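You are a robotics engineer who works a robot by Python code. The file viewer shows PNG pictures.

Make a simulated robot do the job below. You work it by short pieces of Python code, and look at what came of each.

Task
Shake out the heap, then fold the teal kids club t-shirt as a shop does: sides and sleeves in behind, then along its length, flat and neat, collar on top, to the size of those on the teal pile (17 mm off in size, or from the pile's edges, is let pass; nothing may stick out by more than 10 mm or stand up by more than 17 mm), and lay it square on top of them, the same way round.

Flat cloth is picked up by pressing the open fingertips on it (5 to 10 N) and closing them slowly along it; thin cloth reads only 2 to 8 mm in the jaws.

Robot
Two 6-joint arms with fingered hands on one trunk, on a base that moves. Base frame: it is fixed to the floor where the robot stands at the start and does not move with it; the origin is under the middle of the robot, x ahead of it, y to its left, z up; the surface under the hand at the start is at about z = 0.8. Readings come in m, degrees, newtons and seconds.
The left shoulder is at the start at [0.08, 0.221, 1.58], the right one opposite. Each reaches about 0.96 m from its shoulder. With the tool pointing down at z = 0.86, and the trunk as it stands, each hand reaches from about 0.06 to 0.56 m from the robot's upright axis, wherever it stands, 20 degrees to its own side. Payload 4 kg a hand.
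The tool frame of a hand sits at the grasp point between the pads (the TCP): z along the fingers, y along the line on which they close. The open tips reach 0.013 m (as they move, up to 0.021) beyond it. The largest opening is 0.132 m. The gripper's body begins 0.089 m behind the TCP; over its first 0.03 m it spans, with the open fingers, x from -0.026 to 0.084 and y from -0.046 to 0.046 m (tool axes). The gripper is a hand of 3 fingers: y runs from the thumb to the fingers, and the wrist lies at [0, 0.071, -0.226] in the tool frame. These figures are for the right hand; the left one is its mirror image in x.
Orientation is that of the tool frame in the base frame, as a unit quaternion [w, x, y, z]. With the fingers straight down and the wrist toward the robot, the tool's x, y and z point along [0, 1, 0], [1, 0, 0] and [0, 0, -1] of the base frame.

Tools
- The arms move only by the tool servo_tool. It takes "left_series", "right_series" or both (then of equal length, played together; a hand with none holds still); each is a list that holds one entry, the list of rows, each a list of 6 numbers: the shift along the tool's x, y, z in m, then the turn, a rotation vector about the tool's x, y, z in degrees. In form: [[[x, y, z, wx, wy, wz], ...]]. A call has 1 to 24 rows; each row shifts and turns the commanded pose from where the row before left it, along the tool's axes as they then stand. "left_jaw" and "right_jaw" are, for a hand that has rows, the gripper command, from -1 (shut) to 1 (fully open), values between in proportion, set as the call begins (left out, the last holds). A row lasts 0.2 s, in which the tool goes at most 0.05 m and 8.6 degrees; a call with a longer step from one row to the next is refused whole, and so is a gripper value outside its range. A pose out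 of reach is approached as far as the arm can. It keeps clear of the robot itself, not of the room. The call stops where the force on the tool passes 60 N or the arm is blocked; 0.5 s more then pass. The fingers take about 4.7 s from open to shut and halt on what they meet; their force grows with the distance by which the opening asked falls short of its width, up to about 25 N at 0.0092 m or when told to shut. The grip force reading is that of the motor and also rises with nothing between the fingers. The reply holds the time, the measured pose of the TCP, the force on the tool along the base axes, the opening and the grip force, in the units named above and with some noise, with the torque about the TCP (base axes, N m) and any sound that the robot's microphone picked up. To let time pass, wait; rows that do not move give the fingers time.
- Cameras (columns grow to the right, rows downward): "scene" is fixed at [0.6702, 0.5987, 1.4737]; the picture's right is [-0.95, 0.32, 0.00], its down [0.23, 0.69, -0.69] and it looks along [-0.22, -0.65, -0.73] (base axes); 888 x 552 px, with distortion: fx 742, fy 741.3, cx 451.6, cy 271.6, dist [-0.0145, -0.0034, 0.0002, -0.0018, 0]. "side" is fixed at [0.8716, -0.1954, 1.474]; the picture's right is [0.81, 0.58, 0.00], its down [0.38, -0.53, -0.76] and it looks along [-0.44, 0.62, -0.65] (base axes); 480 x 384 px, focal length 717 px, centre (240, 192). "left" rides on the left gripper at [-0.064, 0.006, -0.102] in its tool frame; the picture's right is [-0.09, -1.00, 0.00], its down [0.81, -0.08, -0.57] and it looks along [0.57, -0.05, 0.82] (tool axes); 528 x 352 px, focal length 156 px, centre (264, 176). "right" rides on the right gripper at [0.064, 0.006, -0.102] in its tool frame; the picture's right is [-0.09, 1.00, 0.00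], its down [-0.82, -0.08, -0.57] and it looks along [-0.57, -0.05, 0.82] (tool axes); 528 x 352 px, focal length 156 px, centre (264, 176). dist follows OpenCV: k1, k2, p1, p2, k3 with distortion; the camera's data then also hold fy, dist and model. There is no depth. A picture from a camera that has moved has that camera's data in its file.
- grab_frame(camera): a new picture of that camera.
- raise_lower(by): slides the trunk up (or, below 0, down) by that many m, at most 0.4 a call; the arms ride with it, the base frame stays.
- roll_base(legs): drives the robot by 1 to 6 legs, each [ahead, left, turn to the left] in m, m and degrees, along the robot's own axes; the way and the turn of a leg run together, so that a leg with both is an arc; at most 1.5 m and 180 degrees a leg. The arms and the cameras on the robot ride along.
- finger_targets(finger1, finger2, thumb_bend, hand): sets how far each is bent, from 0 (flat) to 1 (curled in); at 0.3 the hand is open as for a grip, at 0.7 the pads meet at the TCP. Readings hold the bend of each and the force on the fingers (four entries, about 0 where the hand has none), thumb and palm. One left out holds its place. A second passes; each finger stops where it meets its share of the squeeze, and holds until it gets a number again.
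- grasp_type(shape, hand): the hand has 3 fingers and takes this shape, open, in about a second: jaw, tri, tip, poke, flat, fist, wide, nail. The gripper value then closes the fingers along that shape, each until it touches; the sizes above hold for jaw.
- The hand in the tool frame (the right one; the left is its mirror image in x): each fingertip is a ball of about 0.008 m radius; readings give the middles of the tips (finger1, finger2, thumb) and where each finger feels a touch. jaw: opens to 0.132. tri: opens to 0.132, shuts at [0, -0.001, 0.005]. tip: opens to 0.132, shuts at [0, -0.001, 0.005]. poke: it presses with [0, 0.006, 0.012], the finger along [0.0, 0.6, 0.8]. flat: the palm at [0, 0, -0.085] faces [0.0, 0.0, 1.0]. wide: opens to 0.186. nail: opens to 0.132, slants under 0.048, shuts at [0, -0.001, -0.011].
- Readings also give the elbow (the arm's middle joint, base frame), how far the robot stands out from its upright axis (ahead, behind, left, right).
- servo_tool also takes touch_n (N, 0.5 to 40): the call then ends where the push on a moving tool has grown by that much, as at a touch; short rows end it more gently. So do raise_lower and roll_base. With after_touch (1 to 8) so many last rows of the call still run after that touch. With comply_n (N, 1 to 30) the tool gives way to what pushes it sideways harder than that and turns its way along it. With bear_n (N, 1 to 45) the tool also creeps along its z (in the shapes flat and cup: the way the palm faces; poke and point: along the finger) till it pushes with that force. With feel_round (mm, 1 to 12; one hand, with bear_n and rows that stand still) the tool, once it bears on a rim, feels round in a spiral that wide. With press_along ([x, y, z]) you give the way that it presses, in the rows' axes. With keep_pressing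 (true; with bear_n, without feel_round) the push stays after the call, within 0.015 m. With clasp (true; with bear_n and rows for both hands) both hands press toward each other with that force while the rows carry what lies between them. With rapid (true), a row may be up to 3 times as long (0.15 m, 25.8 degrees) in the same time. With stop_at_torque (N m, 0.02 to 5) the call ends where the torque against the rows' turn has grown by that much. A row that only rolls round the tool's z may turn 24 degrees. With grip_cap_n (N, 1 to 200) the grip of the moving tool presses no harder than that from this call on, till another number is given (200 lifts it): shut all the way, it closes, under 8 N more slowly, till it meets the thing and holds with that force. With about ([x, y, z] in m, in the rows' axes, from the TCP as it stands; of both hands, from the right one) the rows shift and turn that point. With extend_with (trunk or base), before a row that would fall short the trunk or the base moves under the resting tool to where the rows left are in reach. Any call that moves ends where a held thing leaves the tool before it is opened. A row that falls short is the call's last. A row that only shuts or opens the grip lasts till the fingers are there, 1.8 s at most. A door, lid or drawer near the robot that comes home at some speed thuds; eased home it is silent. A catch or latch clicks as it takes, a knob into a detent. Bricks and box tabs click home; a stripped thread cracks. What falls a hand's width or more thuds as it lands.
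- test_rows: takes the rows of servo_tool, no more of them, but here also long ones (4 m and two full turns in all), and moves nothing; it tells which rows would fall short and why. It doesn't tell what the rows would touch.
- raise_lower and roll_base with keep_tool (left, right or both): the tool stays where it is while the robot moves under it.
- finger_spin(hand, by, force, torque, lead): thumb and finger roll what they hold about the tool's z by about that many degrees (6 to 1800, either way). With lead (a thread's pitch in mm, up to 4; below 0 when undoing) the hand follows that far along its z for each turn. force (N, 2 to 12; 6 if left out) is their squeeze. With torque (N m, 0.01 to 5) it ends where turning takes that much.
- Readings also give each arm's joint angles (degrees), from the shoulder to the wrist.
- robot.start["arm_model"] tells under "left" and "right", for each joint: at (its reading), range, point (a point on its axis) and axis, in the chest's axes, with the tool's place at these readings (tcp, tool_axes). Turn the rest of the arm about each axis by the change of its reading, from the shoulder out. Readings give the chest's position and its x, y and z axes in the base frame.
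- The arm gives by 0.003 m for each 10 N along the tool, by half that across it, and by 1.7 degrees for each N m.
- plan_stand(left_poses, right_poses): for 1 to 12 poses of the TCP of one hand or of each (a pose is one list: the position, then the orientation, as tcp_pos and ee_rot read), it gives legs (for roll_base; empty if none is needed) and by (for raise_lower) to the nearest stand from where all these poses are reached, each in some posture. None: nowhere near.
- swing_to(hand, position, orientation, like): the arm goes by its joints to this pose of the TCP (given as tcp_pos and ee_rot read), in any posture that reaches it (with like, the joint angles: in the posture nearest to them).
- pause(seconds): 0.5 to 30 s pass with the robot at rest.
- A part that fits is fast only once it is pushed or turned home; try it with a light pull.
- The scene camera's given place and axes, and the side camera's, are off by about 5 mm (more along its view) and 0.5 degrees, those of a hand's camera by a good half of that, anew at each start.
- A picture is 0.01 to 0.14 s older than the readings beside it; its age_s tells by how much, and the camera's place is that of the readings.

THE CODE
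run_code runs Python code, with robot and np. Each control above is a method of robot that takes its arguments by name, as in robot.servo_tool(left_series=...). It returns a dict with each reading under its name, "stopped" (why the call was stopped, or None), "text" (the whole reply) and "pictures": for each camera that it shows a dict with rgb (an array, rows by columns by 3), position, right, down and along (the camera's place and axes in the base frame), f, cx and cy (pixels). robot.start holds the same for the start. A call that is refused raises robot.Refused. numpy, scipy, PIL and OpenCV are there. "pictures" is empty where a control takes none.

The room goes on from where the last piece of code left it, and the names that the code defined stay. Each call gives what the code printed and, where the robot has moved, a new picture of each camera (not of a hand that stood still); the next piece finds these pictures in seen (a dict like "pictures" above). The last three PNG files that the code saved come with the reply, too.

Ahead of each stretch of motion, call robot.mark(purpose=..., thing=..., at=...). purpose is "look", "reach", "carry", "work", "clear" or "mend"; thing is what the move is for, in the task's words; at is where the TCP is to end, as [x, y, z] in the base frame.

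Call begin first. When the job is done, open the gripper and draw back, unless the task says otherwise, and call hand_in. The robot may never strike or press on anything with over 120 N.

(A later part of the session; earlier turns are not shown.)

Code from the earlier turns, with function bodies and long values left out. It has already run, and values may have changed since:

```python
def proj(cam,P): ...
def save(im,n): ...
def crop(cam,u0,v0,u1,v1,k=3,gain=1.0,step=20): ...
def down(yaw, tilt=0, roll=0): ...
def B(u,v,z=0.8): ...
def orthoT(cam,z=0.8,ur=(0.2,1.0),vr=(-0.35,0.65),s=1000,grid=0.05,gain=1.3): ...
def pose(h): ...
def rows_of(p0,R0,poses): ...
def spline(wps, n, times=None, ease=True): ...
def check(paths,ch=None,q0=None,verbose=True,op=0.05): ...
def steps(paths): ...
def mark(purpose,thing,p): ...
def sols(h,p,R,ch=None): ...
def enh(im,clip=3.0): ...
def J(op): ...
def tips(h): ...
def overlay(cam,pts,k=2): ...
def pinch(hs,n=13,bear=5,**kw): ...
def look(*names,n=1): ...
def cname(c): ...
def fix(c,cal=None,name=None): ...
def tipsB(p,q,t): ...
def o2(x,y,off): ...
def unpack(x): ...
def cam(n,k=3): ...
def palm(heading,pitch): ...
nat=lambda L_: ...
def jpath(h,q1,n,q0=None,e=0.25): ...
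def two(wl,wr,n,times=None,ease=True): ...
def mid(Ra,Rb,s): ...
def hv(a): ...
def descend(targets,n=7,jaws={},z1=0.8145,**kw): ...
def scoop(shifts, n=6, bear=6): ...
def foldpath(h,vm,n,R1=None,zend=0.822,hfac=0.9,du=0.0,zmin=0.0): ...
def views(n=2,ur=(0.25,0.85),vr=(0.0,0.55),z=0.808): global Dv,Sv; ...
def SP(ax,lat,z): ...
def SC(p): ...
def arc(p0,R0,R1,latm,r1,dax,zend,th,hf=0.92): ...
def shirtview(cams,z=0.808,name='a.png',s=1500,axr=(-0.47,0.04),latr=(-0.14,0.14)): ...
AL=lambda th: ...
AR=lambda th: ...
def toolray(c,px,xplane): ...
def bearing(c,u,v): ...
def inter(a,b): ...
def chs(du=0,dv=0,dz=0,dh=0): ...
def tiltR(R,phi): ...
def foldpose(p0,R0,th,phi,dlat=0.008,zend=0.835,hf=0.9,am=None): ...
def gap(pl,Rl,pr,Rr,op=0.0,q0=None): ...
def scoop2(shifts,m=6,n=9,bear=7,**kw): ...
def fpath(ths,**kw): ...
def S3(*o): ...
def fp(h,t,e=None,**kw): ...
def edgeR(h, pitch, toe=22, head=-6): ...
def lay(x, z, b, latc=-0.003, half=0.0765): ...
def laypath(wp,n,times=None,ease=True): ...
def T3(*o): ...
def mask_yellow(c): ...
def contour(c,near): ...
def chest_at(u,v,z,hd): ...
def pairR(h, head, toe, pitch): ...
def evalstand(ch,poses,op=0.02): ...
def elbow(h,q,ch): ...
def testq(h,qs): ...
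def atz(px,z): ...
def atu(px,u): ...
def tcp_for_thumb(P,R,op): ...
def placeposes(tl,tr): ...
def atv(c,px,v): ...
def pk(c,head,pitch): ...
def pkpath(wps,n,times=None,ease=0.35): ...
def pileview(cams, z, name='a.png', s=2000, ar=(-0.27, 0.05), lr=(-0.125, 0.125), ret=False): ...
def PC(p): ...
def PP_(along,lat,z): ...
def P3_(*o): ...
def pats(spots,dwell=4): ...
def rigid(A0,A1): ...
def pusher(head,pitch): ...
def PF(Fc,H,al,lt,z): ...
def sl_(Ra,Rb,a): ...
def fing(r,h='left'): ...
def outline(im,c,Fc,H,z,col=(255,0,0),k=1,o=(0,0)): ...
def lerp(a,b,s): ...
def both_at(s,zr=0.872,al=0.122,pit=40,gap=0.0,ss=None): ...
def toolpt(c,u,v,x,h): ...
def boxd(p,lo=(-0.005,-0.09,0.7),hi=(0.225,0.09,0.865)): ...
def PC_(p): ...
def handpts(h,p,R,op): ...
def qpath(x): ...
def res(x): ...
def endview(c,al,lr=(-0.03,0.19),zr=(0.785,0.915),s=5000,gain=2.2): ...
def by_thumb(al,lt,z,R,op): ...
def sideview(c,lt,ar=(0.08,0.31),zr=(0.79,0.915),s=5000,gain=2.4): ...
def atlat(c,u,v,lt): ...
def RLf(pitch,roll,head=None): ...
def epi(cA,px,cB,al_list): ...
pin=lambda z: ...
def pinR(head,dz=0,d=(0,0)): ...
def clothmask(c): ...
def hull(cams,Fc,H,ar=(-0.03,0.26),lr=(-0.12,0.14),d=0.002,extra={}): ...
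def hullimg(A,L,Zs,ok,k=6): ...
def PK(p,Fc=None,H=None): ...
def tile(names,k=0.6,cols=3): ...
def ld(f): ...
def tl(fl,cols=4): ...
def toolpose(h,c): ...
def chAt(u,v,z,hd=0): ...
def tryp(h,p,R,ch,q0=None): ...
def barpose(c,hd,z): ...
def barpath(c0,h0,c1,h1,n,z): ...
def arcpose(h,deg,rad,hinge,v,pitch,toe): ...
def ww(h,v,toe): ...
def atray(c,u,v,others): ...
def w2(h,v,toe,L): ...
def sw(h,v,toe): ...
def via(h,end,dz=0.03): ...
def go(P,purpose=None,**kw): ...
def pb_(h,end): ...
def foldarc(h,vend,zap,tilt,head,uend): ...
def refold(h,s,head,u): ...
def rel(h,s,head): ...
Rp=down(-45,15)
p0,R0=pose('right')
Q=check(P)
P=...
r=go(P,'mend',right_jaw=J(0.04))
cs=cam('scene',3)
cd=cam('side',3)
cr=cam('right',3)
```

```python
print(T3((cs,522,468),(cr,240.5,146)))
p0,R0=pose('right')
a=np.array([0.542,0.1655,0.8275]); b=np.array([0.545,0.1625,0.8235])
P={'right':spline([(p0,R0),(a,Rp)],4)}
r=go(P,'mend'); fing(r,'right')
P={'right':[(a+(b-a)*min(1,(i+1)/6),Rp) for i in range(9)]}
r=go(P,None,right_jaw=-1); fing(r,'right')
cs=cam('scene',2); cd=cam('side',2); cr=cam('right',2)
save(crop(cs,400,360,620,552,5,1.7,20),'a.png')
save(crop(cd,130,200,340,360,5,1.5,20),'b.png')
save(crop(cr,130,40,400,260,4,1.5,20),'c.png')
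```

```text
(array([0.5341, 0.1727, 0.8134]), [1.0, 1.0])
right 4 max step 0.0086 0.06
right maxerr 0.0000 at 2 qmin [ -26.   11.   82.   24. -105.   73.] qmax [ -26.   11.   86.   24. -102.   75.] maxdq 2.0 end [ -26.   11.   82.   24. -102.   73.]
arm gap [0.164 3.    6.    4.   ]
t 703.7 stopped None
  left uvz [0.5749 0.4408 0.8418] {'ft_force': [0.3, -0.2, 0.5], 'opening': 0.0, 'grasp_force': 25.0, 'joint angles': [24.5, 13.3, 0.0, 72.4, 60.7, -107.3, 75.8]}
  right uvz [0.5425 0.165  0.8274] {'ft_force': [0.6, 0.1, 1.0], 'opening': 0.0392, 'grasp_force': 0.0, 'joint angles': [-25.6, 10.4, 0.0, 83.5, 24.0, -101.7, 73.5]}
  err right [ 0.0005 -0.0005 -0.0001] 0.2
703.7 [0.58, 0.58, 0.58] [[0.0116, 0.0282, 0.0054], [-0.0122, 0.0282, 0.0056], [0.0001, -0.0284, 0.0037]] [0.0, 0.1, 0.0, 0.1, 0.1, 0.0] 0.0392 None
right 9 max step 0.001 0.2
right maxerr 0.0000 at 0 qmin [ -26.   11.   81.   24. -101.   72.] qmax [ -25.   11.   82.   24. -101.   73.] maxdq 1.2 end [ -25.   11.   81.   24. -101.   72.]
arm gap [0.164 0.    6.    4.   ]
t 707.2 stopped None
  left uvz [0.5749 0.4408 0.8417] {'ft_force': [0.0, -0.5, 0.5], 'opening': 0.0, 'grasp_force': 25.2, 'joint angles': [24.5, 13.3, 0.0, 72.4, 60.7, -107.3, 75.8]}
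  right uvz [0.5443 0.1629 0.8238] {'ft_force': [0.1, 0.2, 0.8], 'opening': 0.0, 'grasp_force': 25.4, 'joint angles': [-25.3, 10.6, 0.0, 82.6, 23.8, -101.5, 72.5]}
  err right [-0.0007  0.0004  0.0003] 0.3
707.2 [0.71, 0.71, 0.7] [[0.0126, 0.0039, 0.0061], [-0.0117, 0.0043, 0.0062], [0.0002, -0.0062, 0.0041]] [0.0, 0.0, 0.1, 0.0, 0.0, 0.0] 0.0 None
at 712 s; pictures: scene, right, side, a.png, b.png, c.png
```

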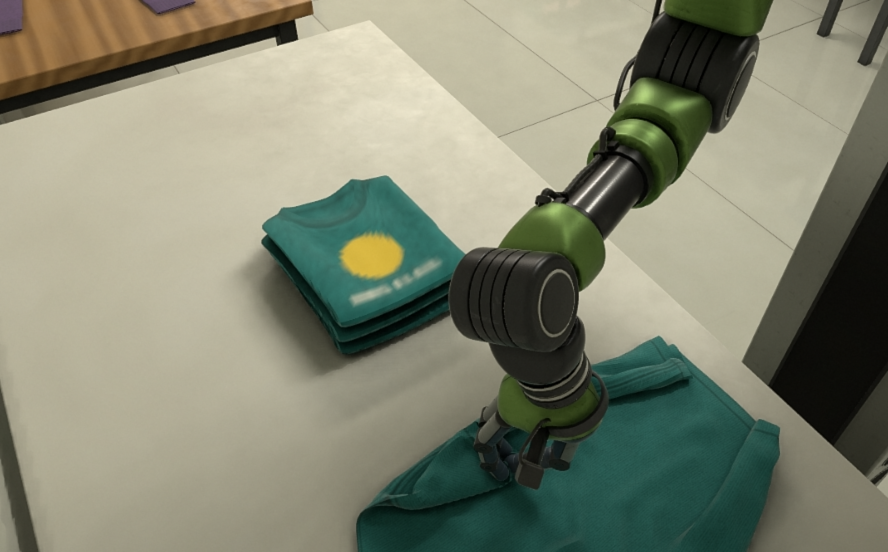

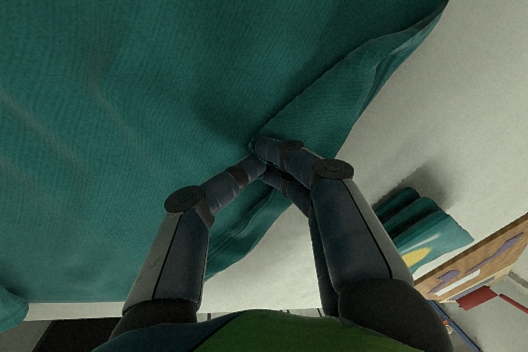

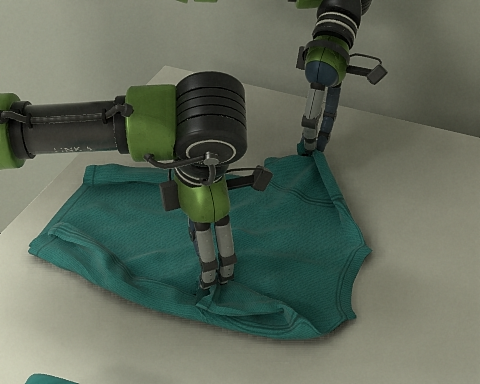

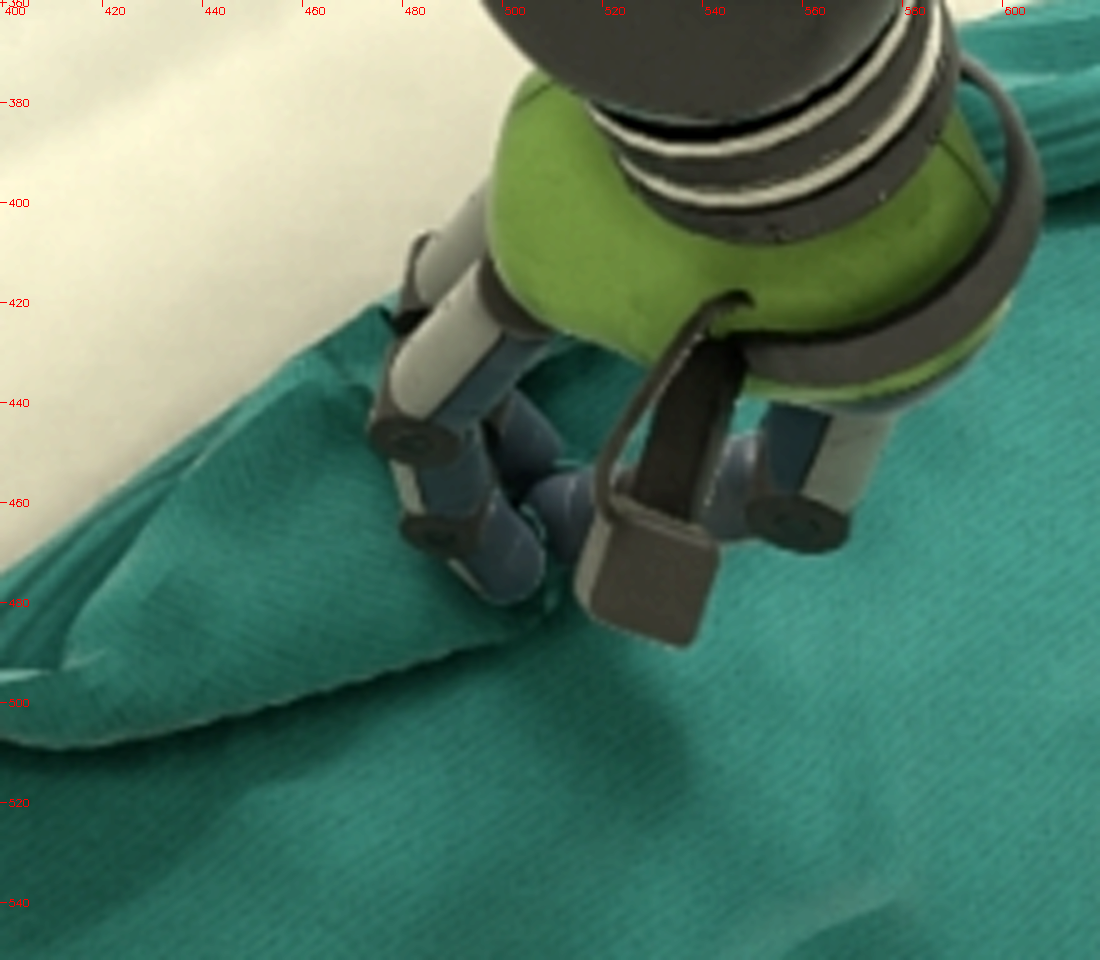

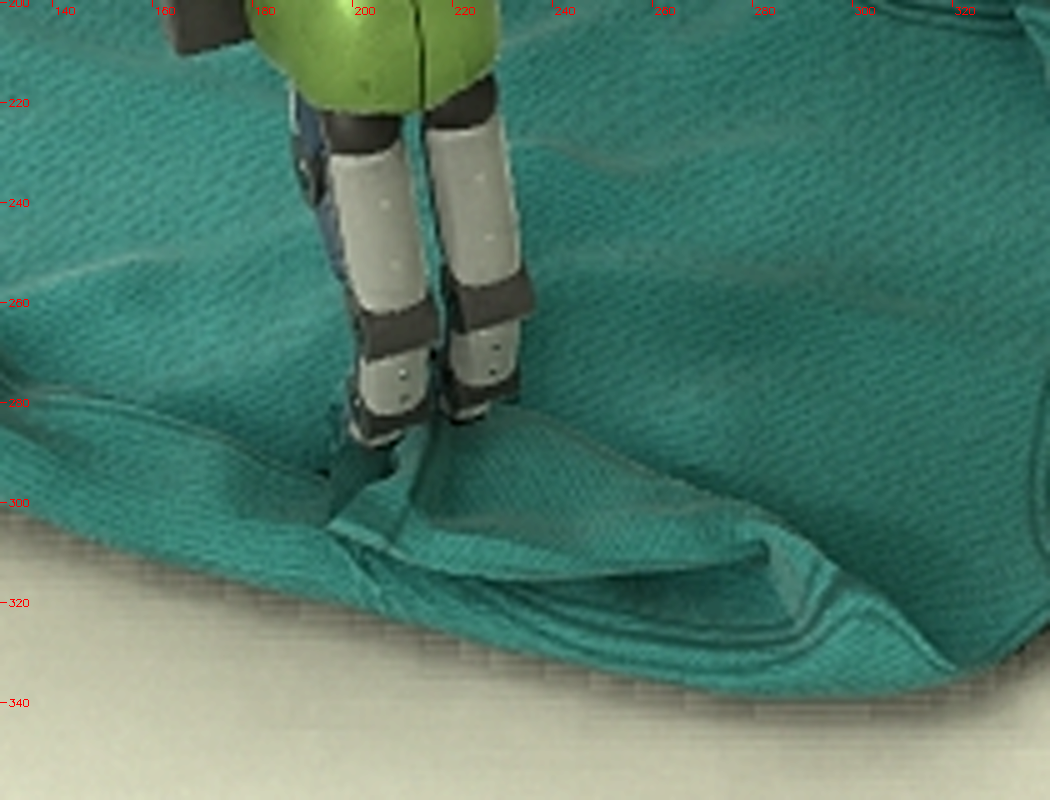

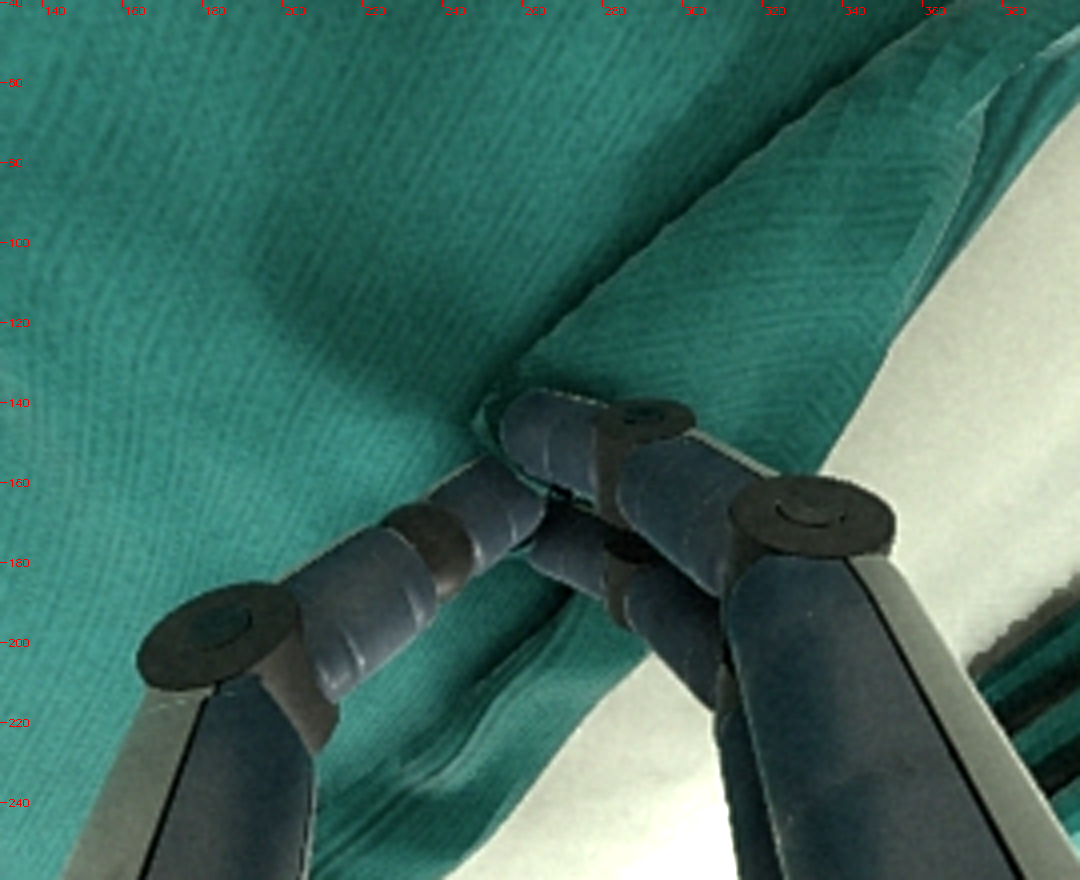

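```python
p0,R0=pose('right')
P={'right':spline([(p0,R0),(np.array([0.552,0.170,0.85]),down(-50,16)),(np.array([0.575,0.205,0.875]),down(-68,20))],8)}
r=go(P,'work'); fing(r,'right')
cs=cam('scene',2); cd=cam('side',2); cr=cam('right',2)
save(crop(cs,340,360,620,552,4,1.7,20),'a.png')
save(crop(cd,130,180,380,360,4,1.5,20),'b.png')
save(crop(cr,130,40,400,260,4,1.5,20),'c.png')
```

```text
right 8 max step 0.0132 3.92
right maxerr 0.0000 at 4 qmin [ -30.   12.   80.   20. -102.   75.] qmax [-25.  18.  84.  24. -95. 100.] maxdq 4.6 end [-30.  18.  80.  20. -95. 100.]
arm gap [0.141 7.    6.    6.   ]
t 713.7 stopped None
  left uvz [0.5749 0.4409 0.8418] {'ft_force': [0.3, -0.6, 0.6], 'opening': 0.0, 'grasp_force': 25.1, 'joint angles': [24.5, 13.2, 0.0, 72.4, 60.7, -107.3, 75.8]}
  right uvz [0.5748 0.2045 0.8747] {'ft_force': [-0.1, -0.1, 0.3], 'opening': 0.0, 'grasp_force': 25.2, 'joint angles': [-30.7, 17.6, 0.0, 81.5, 19.6, -95.7, 100.5]}
  err right [-0.0002 -0.0005 -0.0003] 0.3
713.7 [0.71, 0.71, 0.7] [[0.0126, 0.0039, 0.0061], [-0.0116, 0.0045, 0.006], [0.0002, -0.0062, 0.0041]] [0.0, 0.0, 0.0, 0.1, 0.0, 0.0] 0.0 None
at 719 s; pictures: scene, right, side, a.png, b.png, c.png
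```

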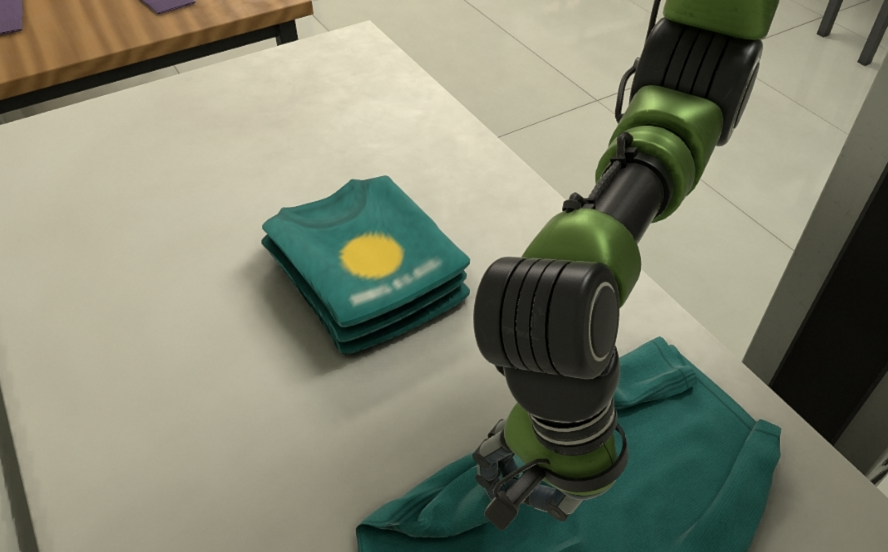

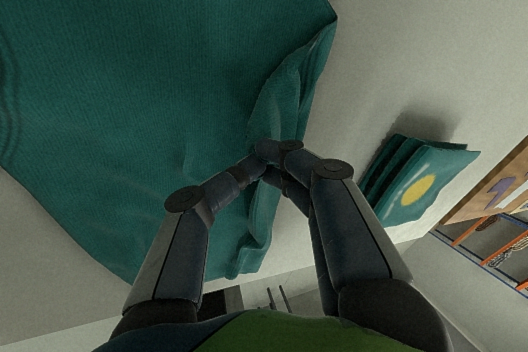

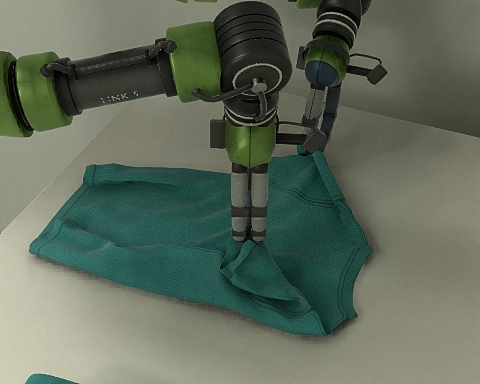

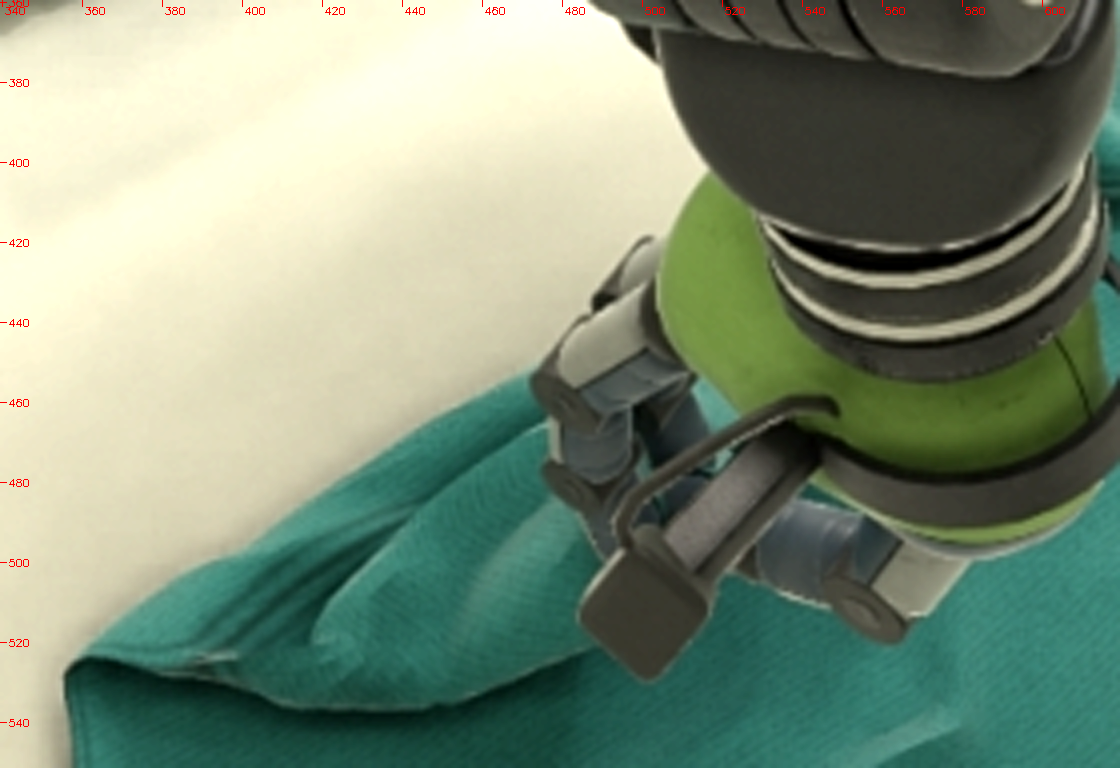

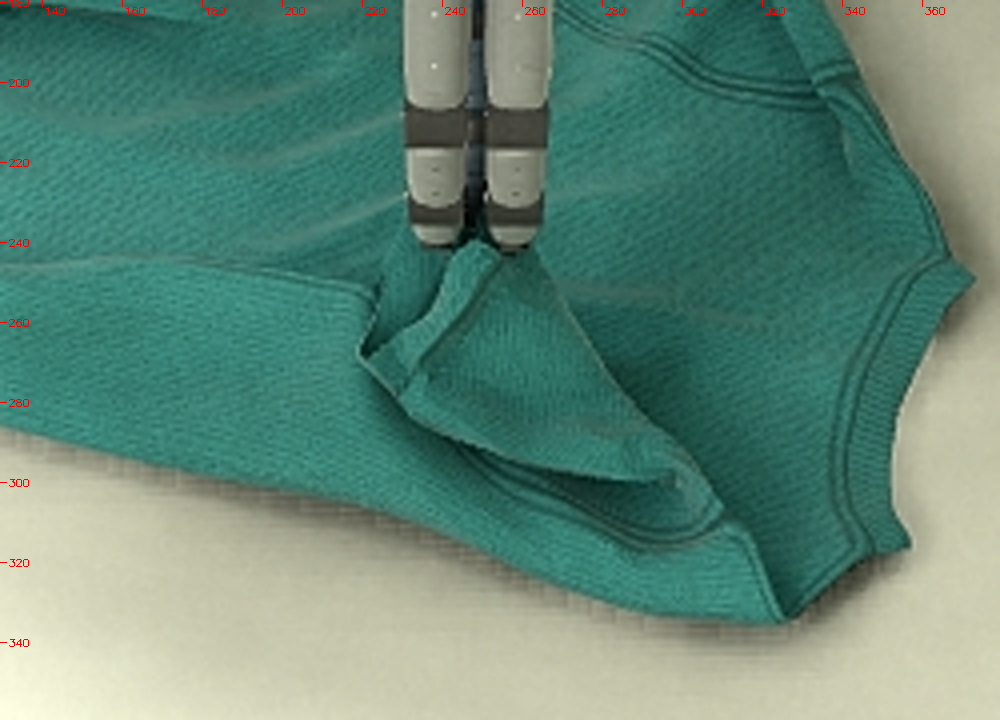

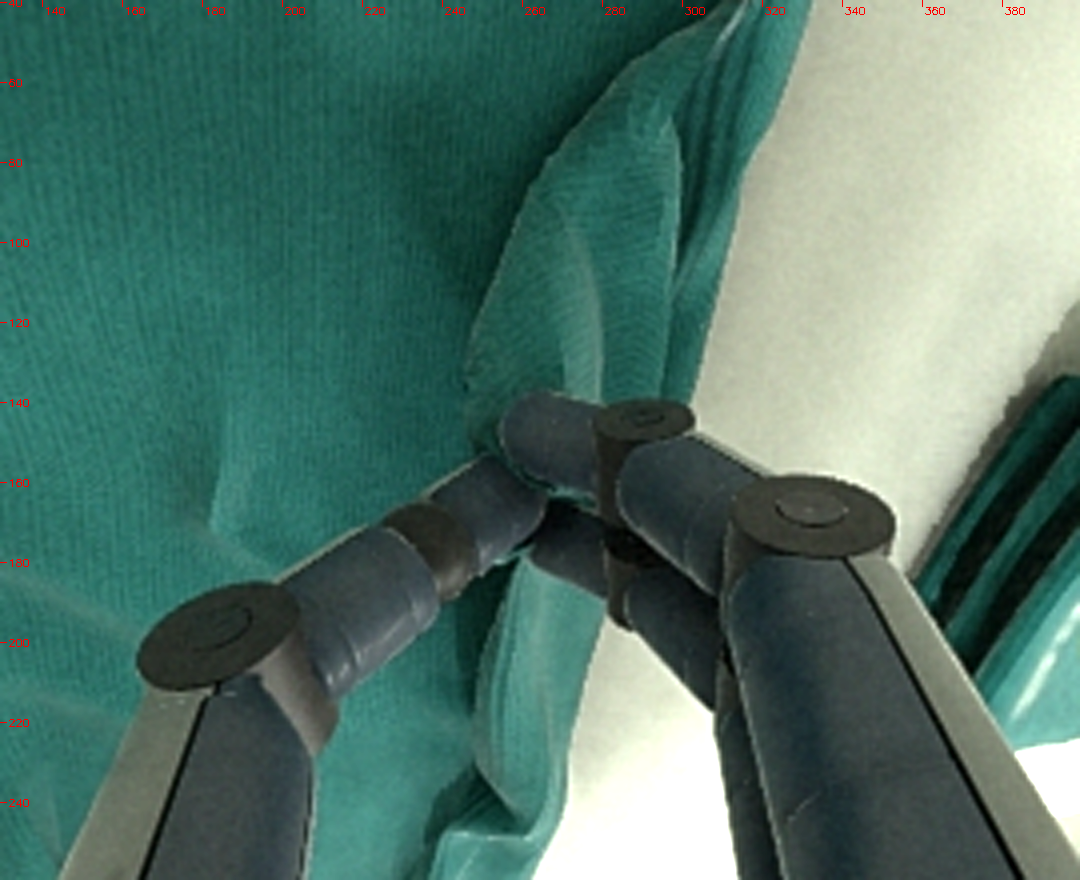

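```python
cl=cam('left',5); cd=cam('side',5)
pp=proj(cl,B(0.575,0.205,0.86)); print(pp)
x,y=int(pp[0]),int(pp[1])
save(crop(cl,max(0,x-90),max(0,y-90),min(528,x+90),min(352,y+90),6,2.0,20),'a.png')
save(crop(cd,190,215,290,310,10,1.7,10),'b.png')
save(crop(cl,0,0,528,352,2,1.6,40),'c.png')
```

```text
[432.93151035 153.49237751]
at 722 s; pictures: a.png, b.png, c.png
```

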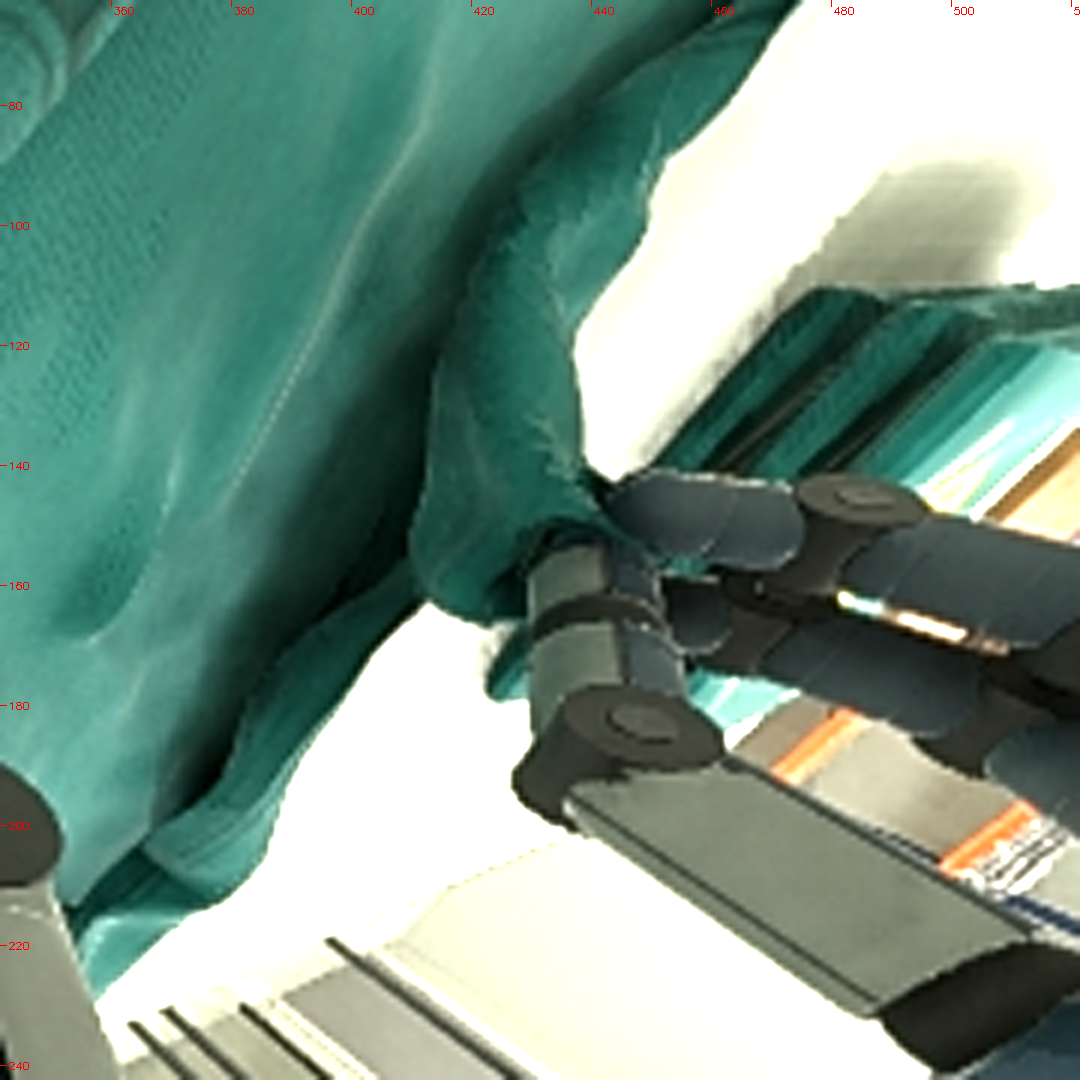

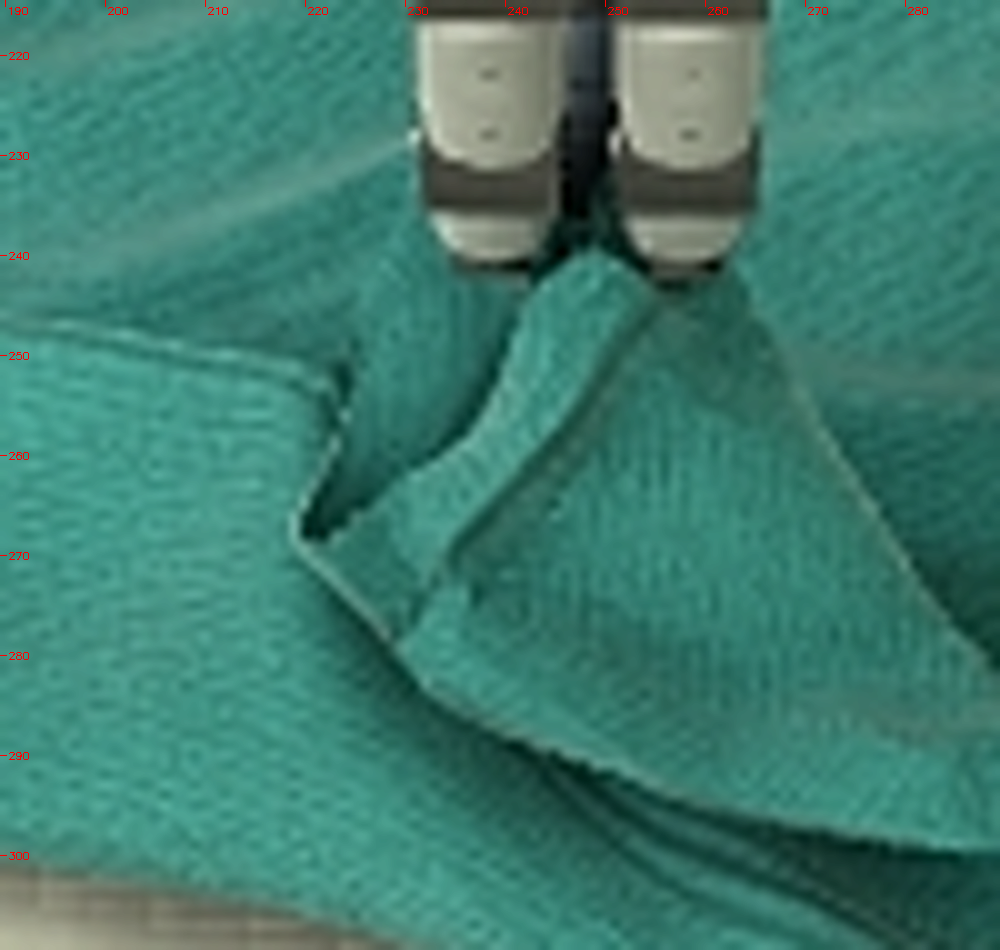

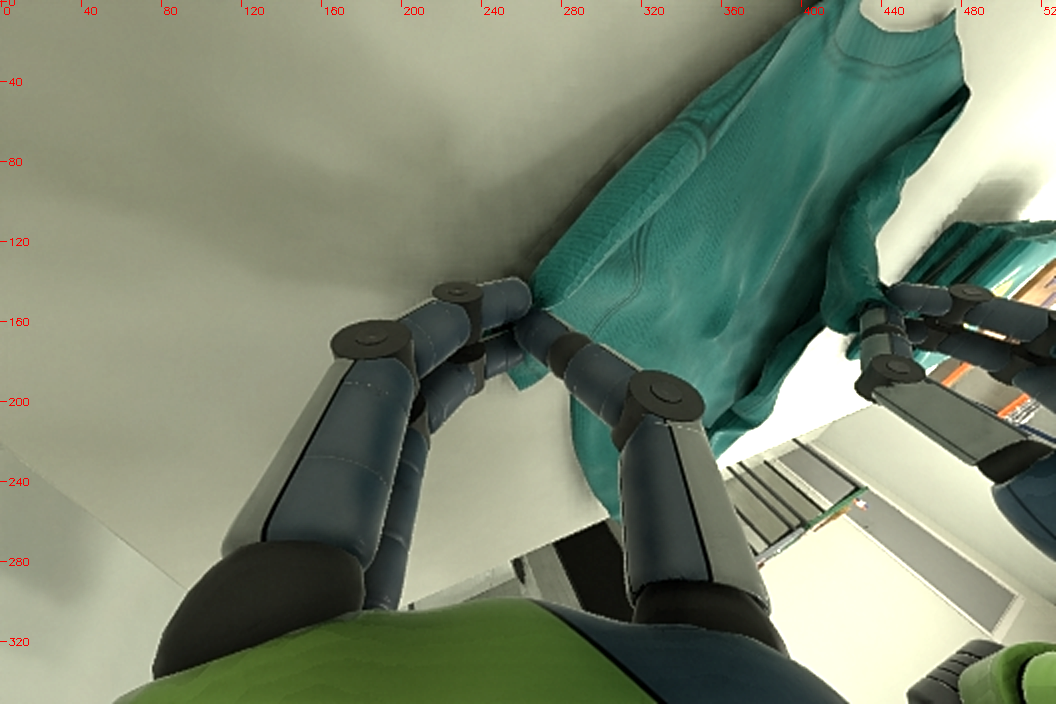

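```python
cs=cam('scene',3)
print(T3((cd,222,252),(cl,409,157)))
print(T3((cd,300,300),(cs,418,516)))
print(T3((cd,309,308),(cs,396,523)))
print(T3((cd,326,334),(cs,357,528)))
save(np.hstack([orthoT(cs,0.805,(0.24,0.76),(0.04,0.42),1700),orthoT(cd,0.805,(0.24,0.76),(0.04,0.42),1700)]),'c.png')
```

```text
(array([0.5511, 0.1892, 0.8373]), [3.9, 3.2])
(array([0.6528, 0.1695, 0.8243]), [4.4, 5.7])
(array([0.6696, 0.1637, 0.822 ]), [1.6, 2.1])
(array([0.6995, 0.1442, 0.8106]), [0.4, 0.5])
at 722 s; pictures: c.png
```

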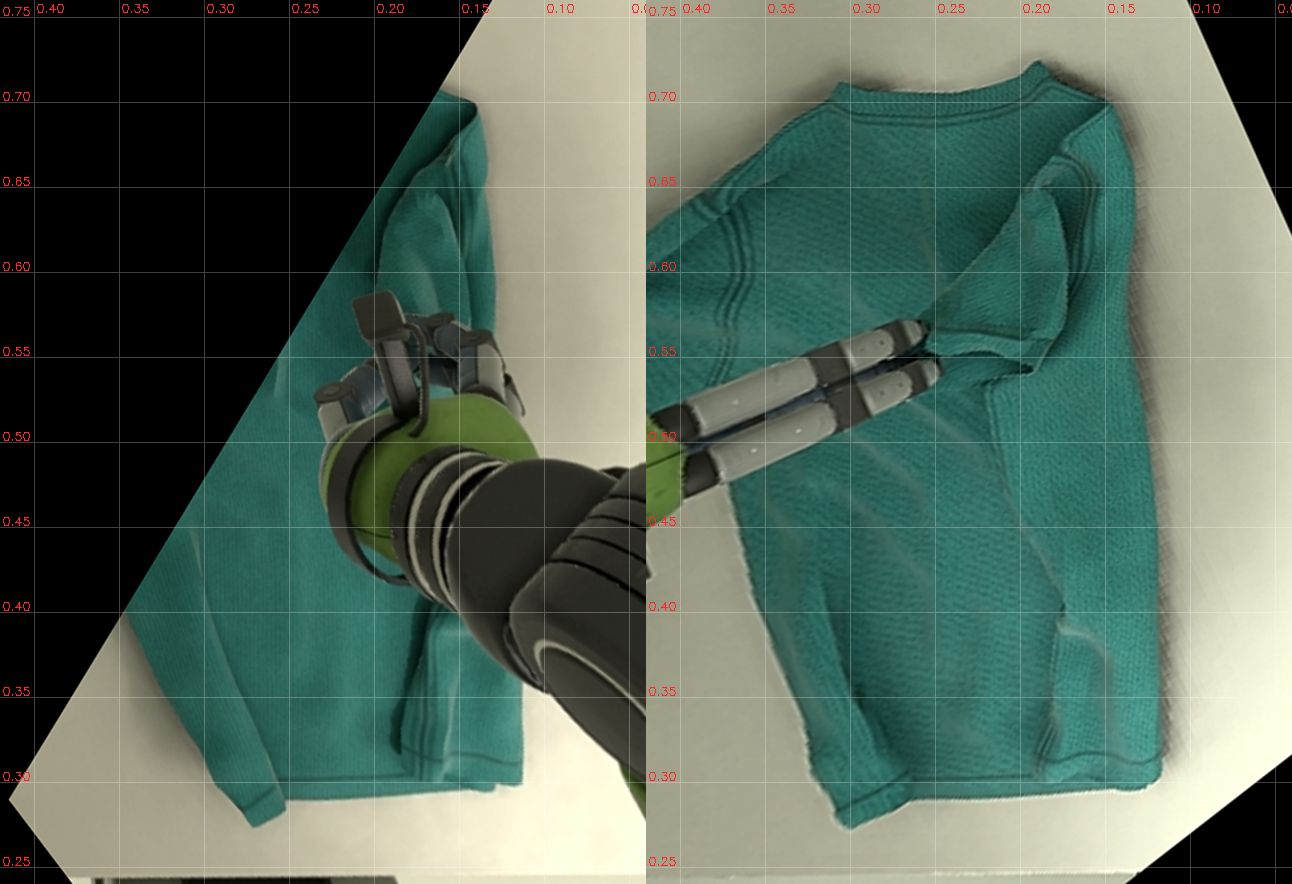

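```python
p0,R0=pose('right')
P={'right':spline([(p0,R0),(np.array([0.583,0.198,0.91]),down(-74,20)),(np.array([0.59,0.195,0.945]),down(-80,20))],7)}
r=go(P,'work'); fing(r,'right')
cs=cam('scene',2); cd=cam('side',3); cl=cam('left',2)
save(crop(cs,340,360,620,552,4,1.7,20),'a.png')
save(crop(cd,130,160,380,360,4,1.5,20),'b.png')
save(crop(cl,340,40,528,240,5,1.7,20),'c.png')
```

```text
right 7 max step 0.0139 2.31
right maxerr 0.0000 at 3 qmin [ -30.   18.   81.   19. -102.  101.] qmax [-29.  22.  87.  20. -96. 113.] maxdq 2.5 end [ -29.   22.   87.   19. -102.  113.]
arm gap [0.144 0.    6.    6.   ]
t 723.8 stopped None
  left uvz [0.575  0.441  0.8417] {'ft_force': [0.3, -0.5, 0.6], 'opening': 0.0, 'grasp_force': 24.7, 'joint angles': [24.5, 13.2, 0.0, 72.4, 60.7, -107.3, 75.8]}
  right uvz [0.5907 0.1947 0.945 ] {'ft_force': [0.0, -0.2, 0.0], 'opening': 0.0, 'grasp_force': 25.0, 'joint angles': [-28.6, 21.0, 0.0, 88.3, 19.4, -102.2, 113.6]}
  err right [ 0.0007 -0.0003  0.    ] 0.3
723.8 [0.71, 0.71, 0.7] [[0.0126, 0.0039, 0.0061], [-0.0116, 0.0045, 0.006], [0.0, -0.0051, 0.0044]] [0.0, 0.0, 0.0, 0.0, 0.0, 0.1] 0.0 None
at 727 s; pictures: scene, right, side, a.png, b.png, c.png
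```

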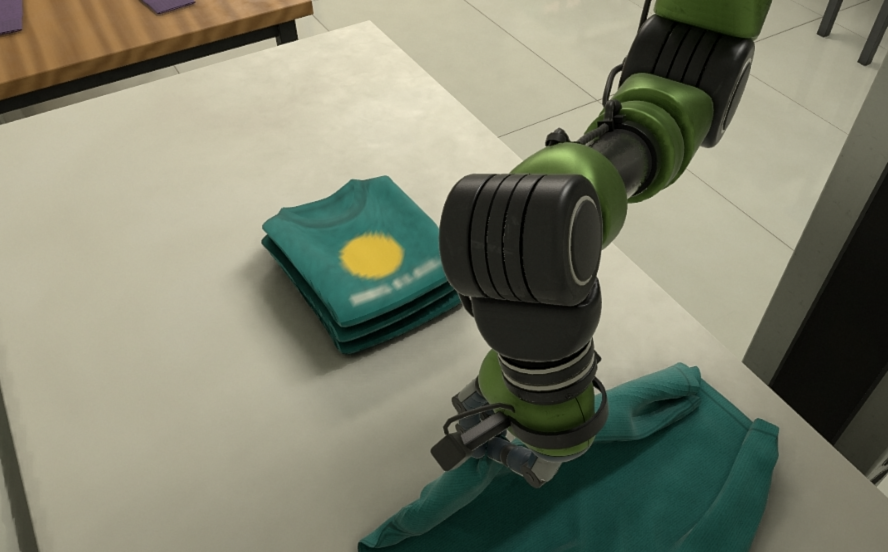

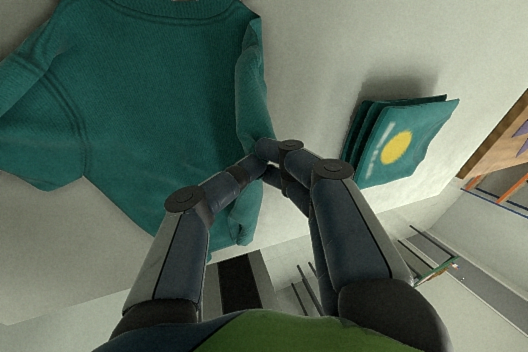

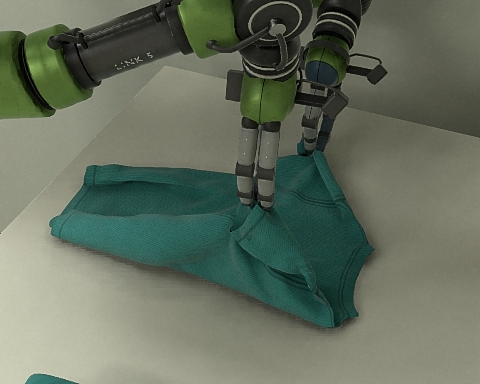

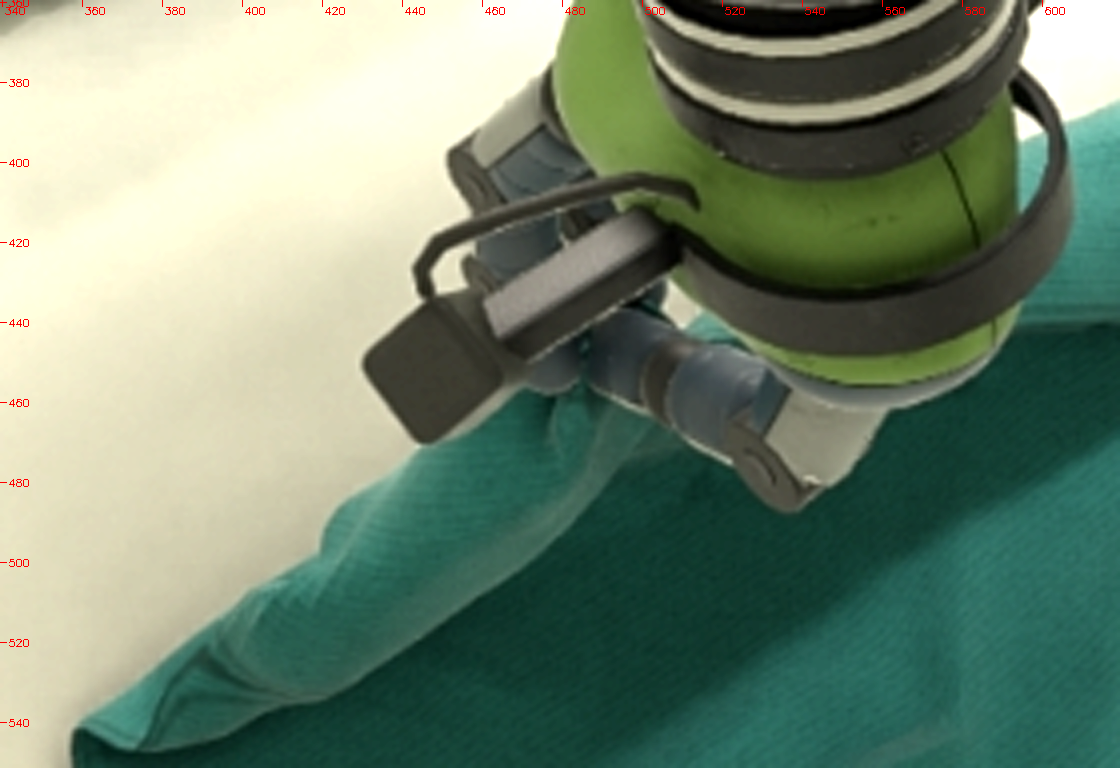

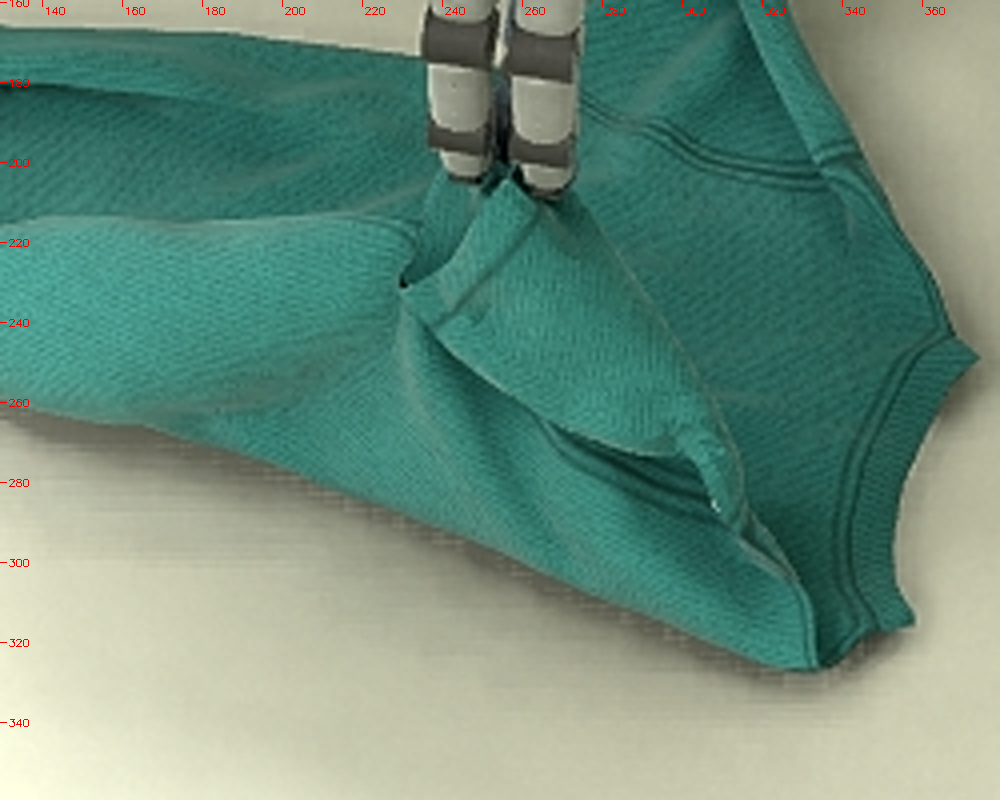

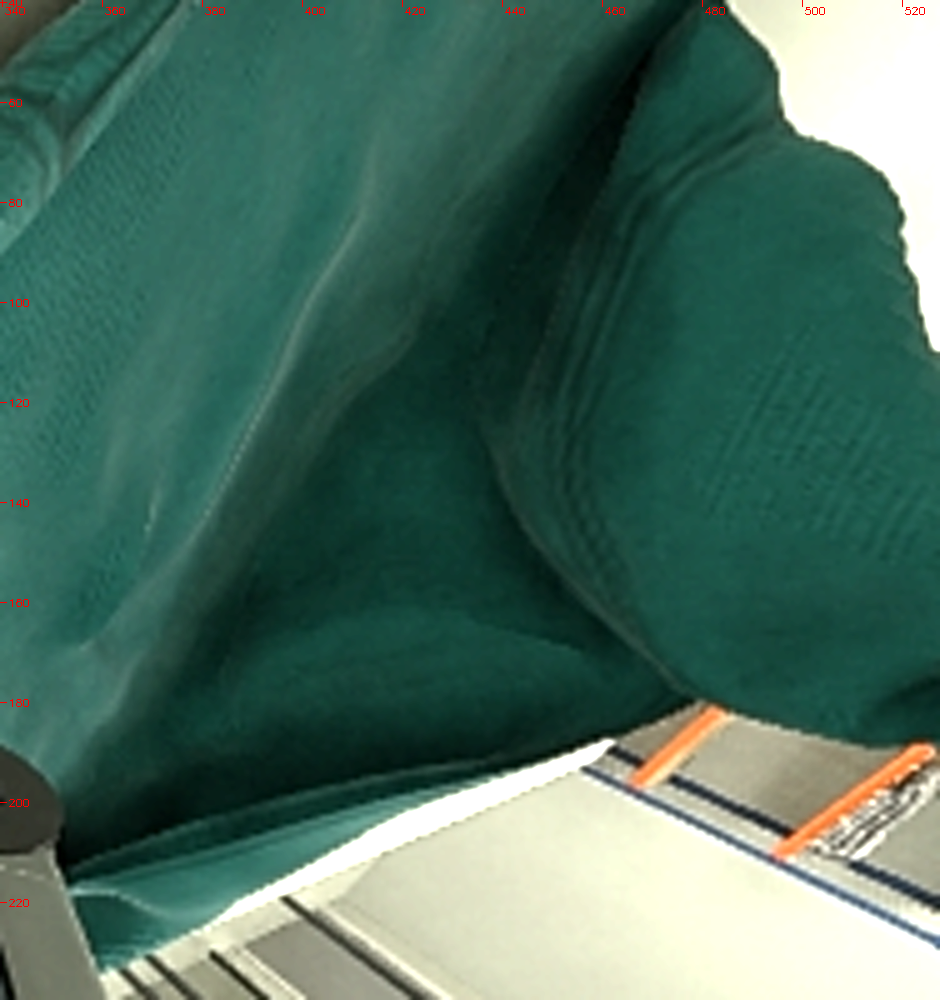

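```python
cr=cam('right',4); cd=cam('side',5); cl=cam('left',4)
print('underarm',T3((cd,233,218),(cl,475,178)))
print('shoulder seam',T3((cd,313,290),(cl,495,68),(cs,394,520)))
print('corner',T3((cd,333,326),(cs,359,545)))
print(pose('right')[0]+pose('right')[1]@[0,0,0.005])
save(crop(cd,210,185,330,305,9,1.7,10),'a.png')
save(crop(cr,190,10,340,260,4,1.9,20),'b.png')
save(crop(cl,400,30,528,230,5,2.6,20),'c.png')
```

```text
underarm (array([0.5623, 0.1889, 0.9027]), [0.4, 0.4])
shoulder seam (array([0.6712, 0.1707, 0.8461]), [0.6, 1.9, 0.9])
corner (array([0.704 , 0.1593, 0.8097]), [0.4, 0.5])
[0.59094877 0.19298192 0.94030183]
at 727 s; pictures: a.png, b.png, c.png
```

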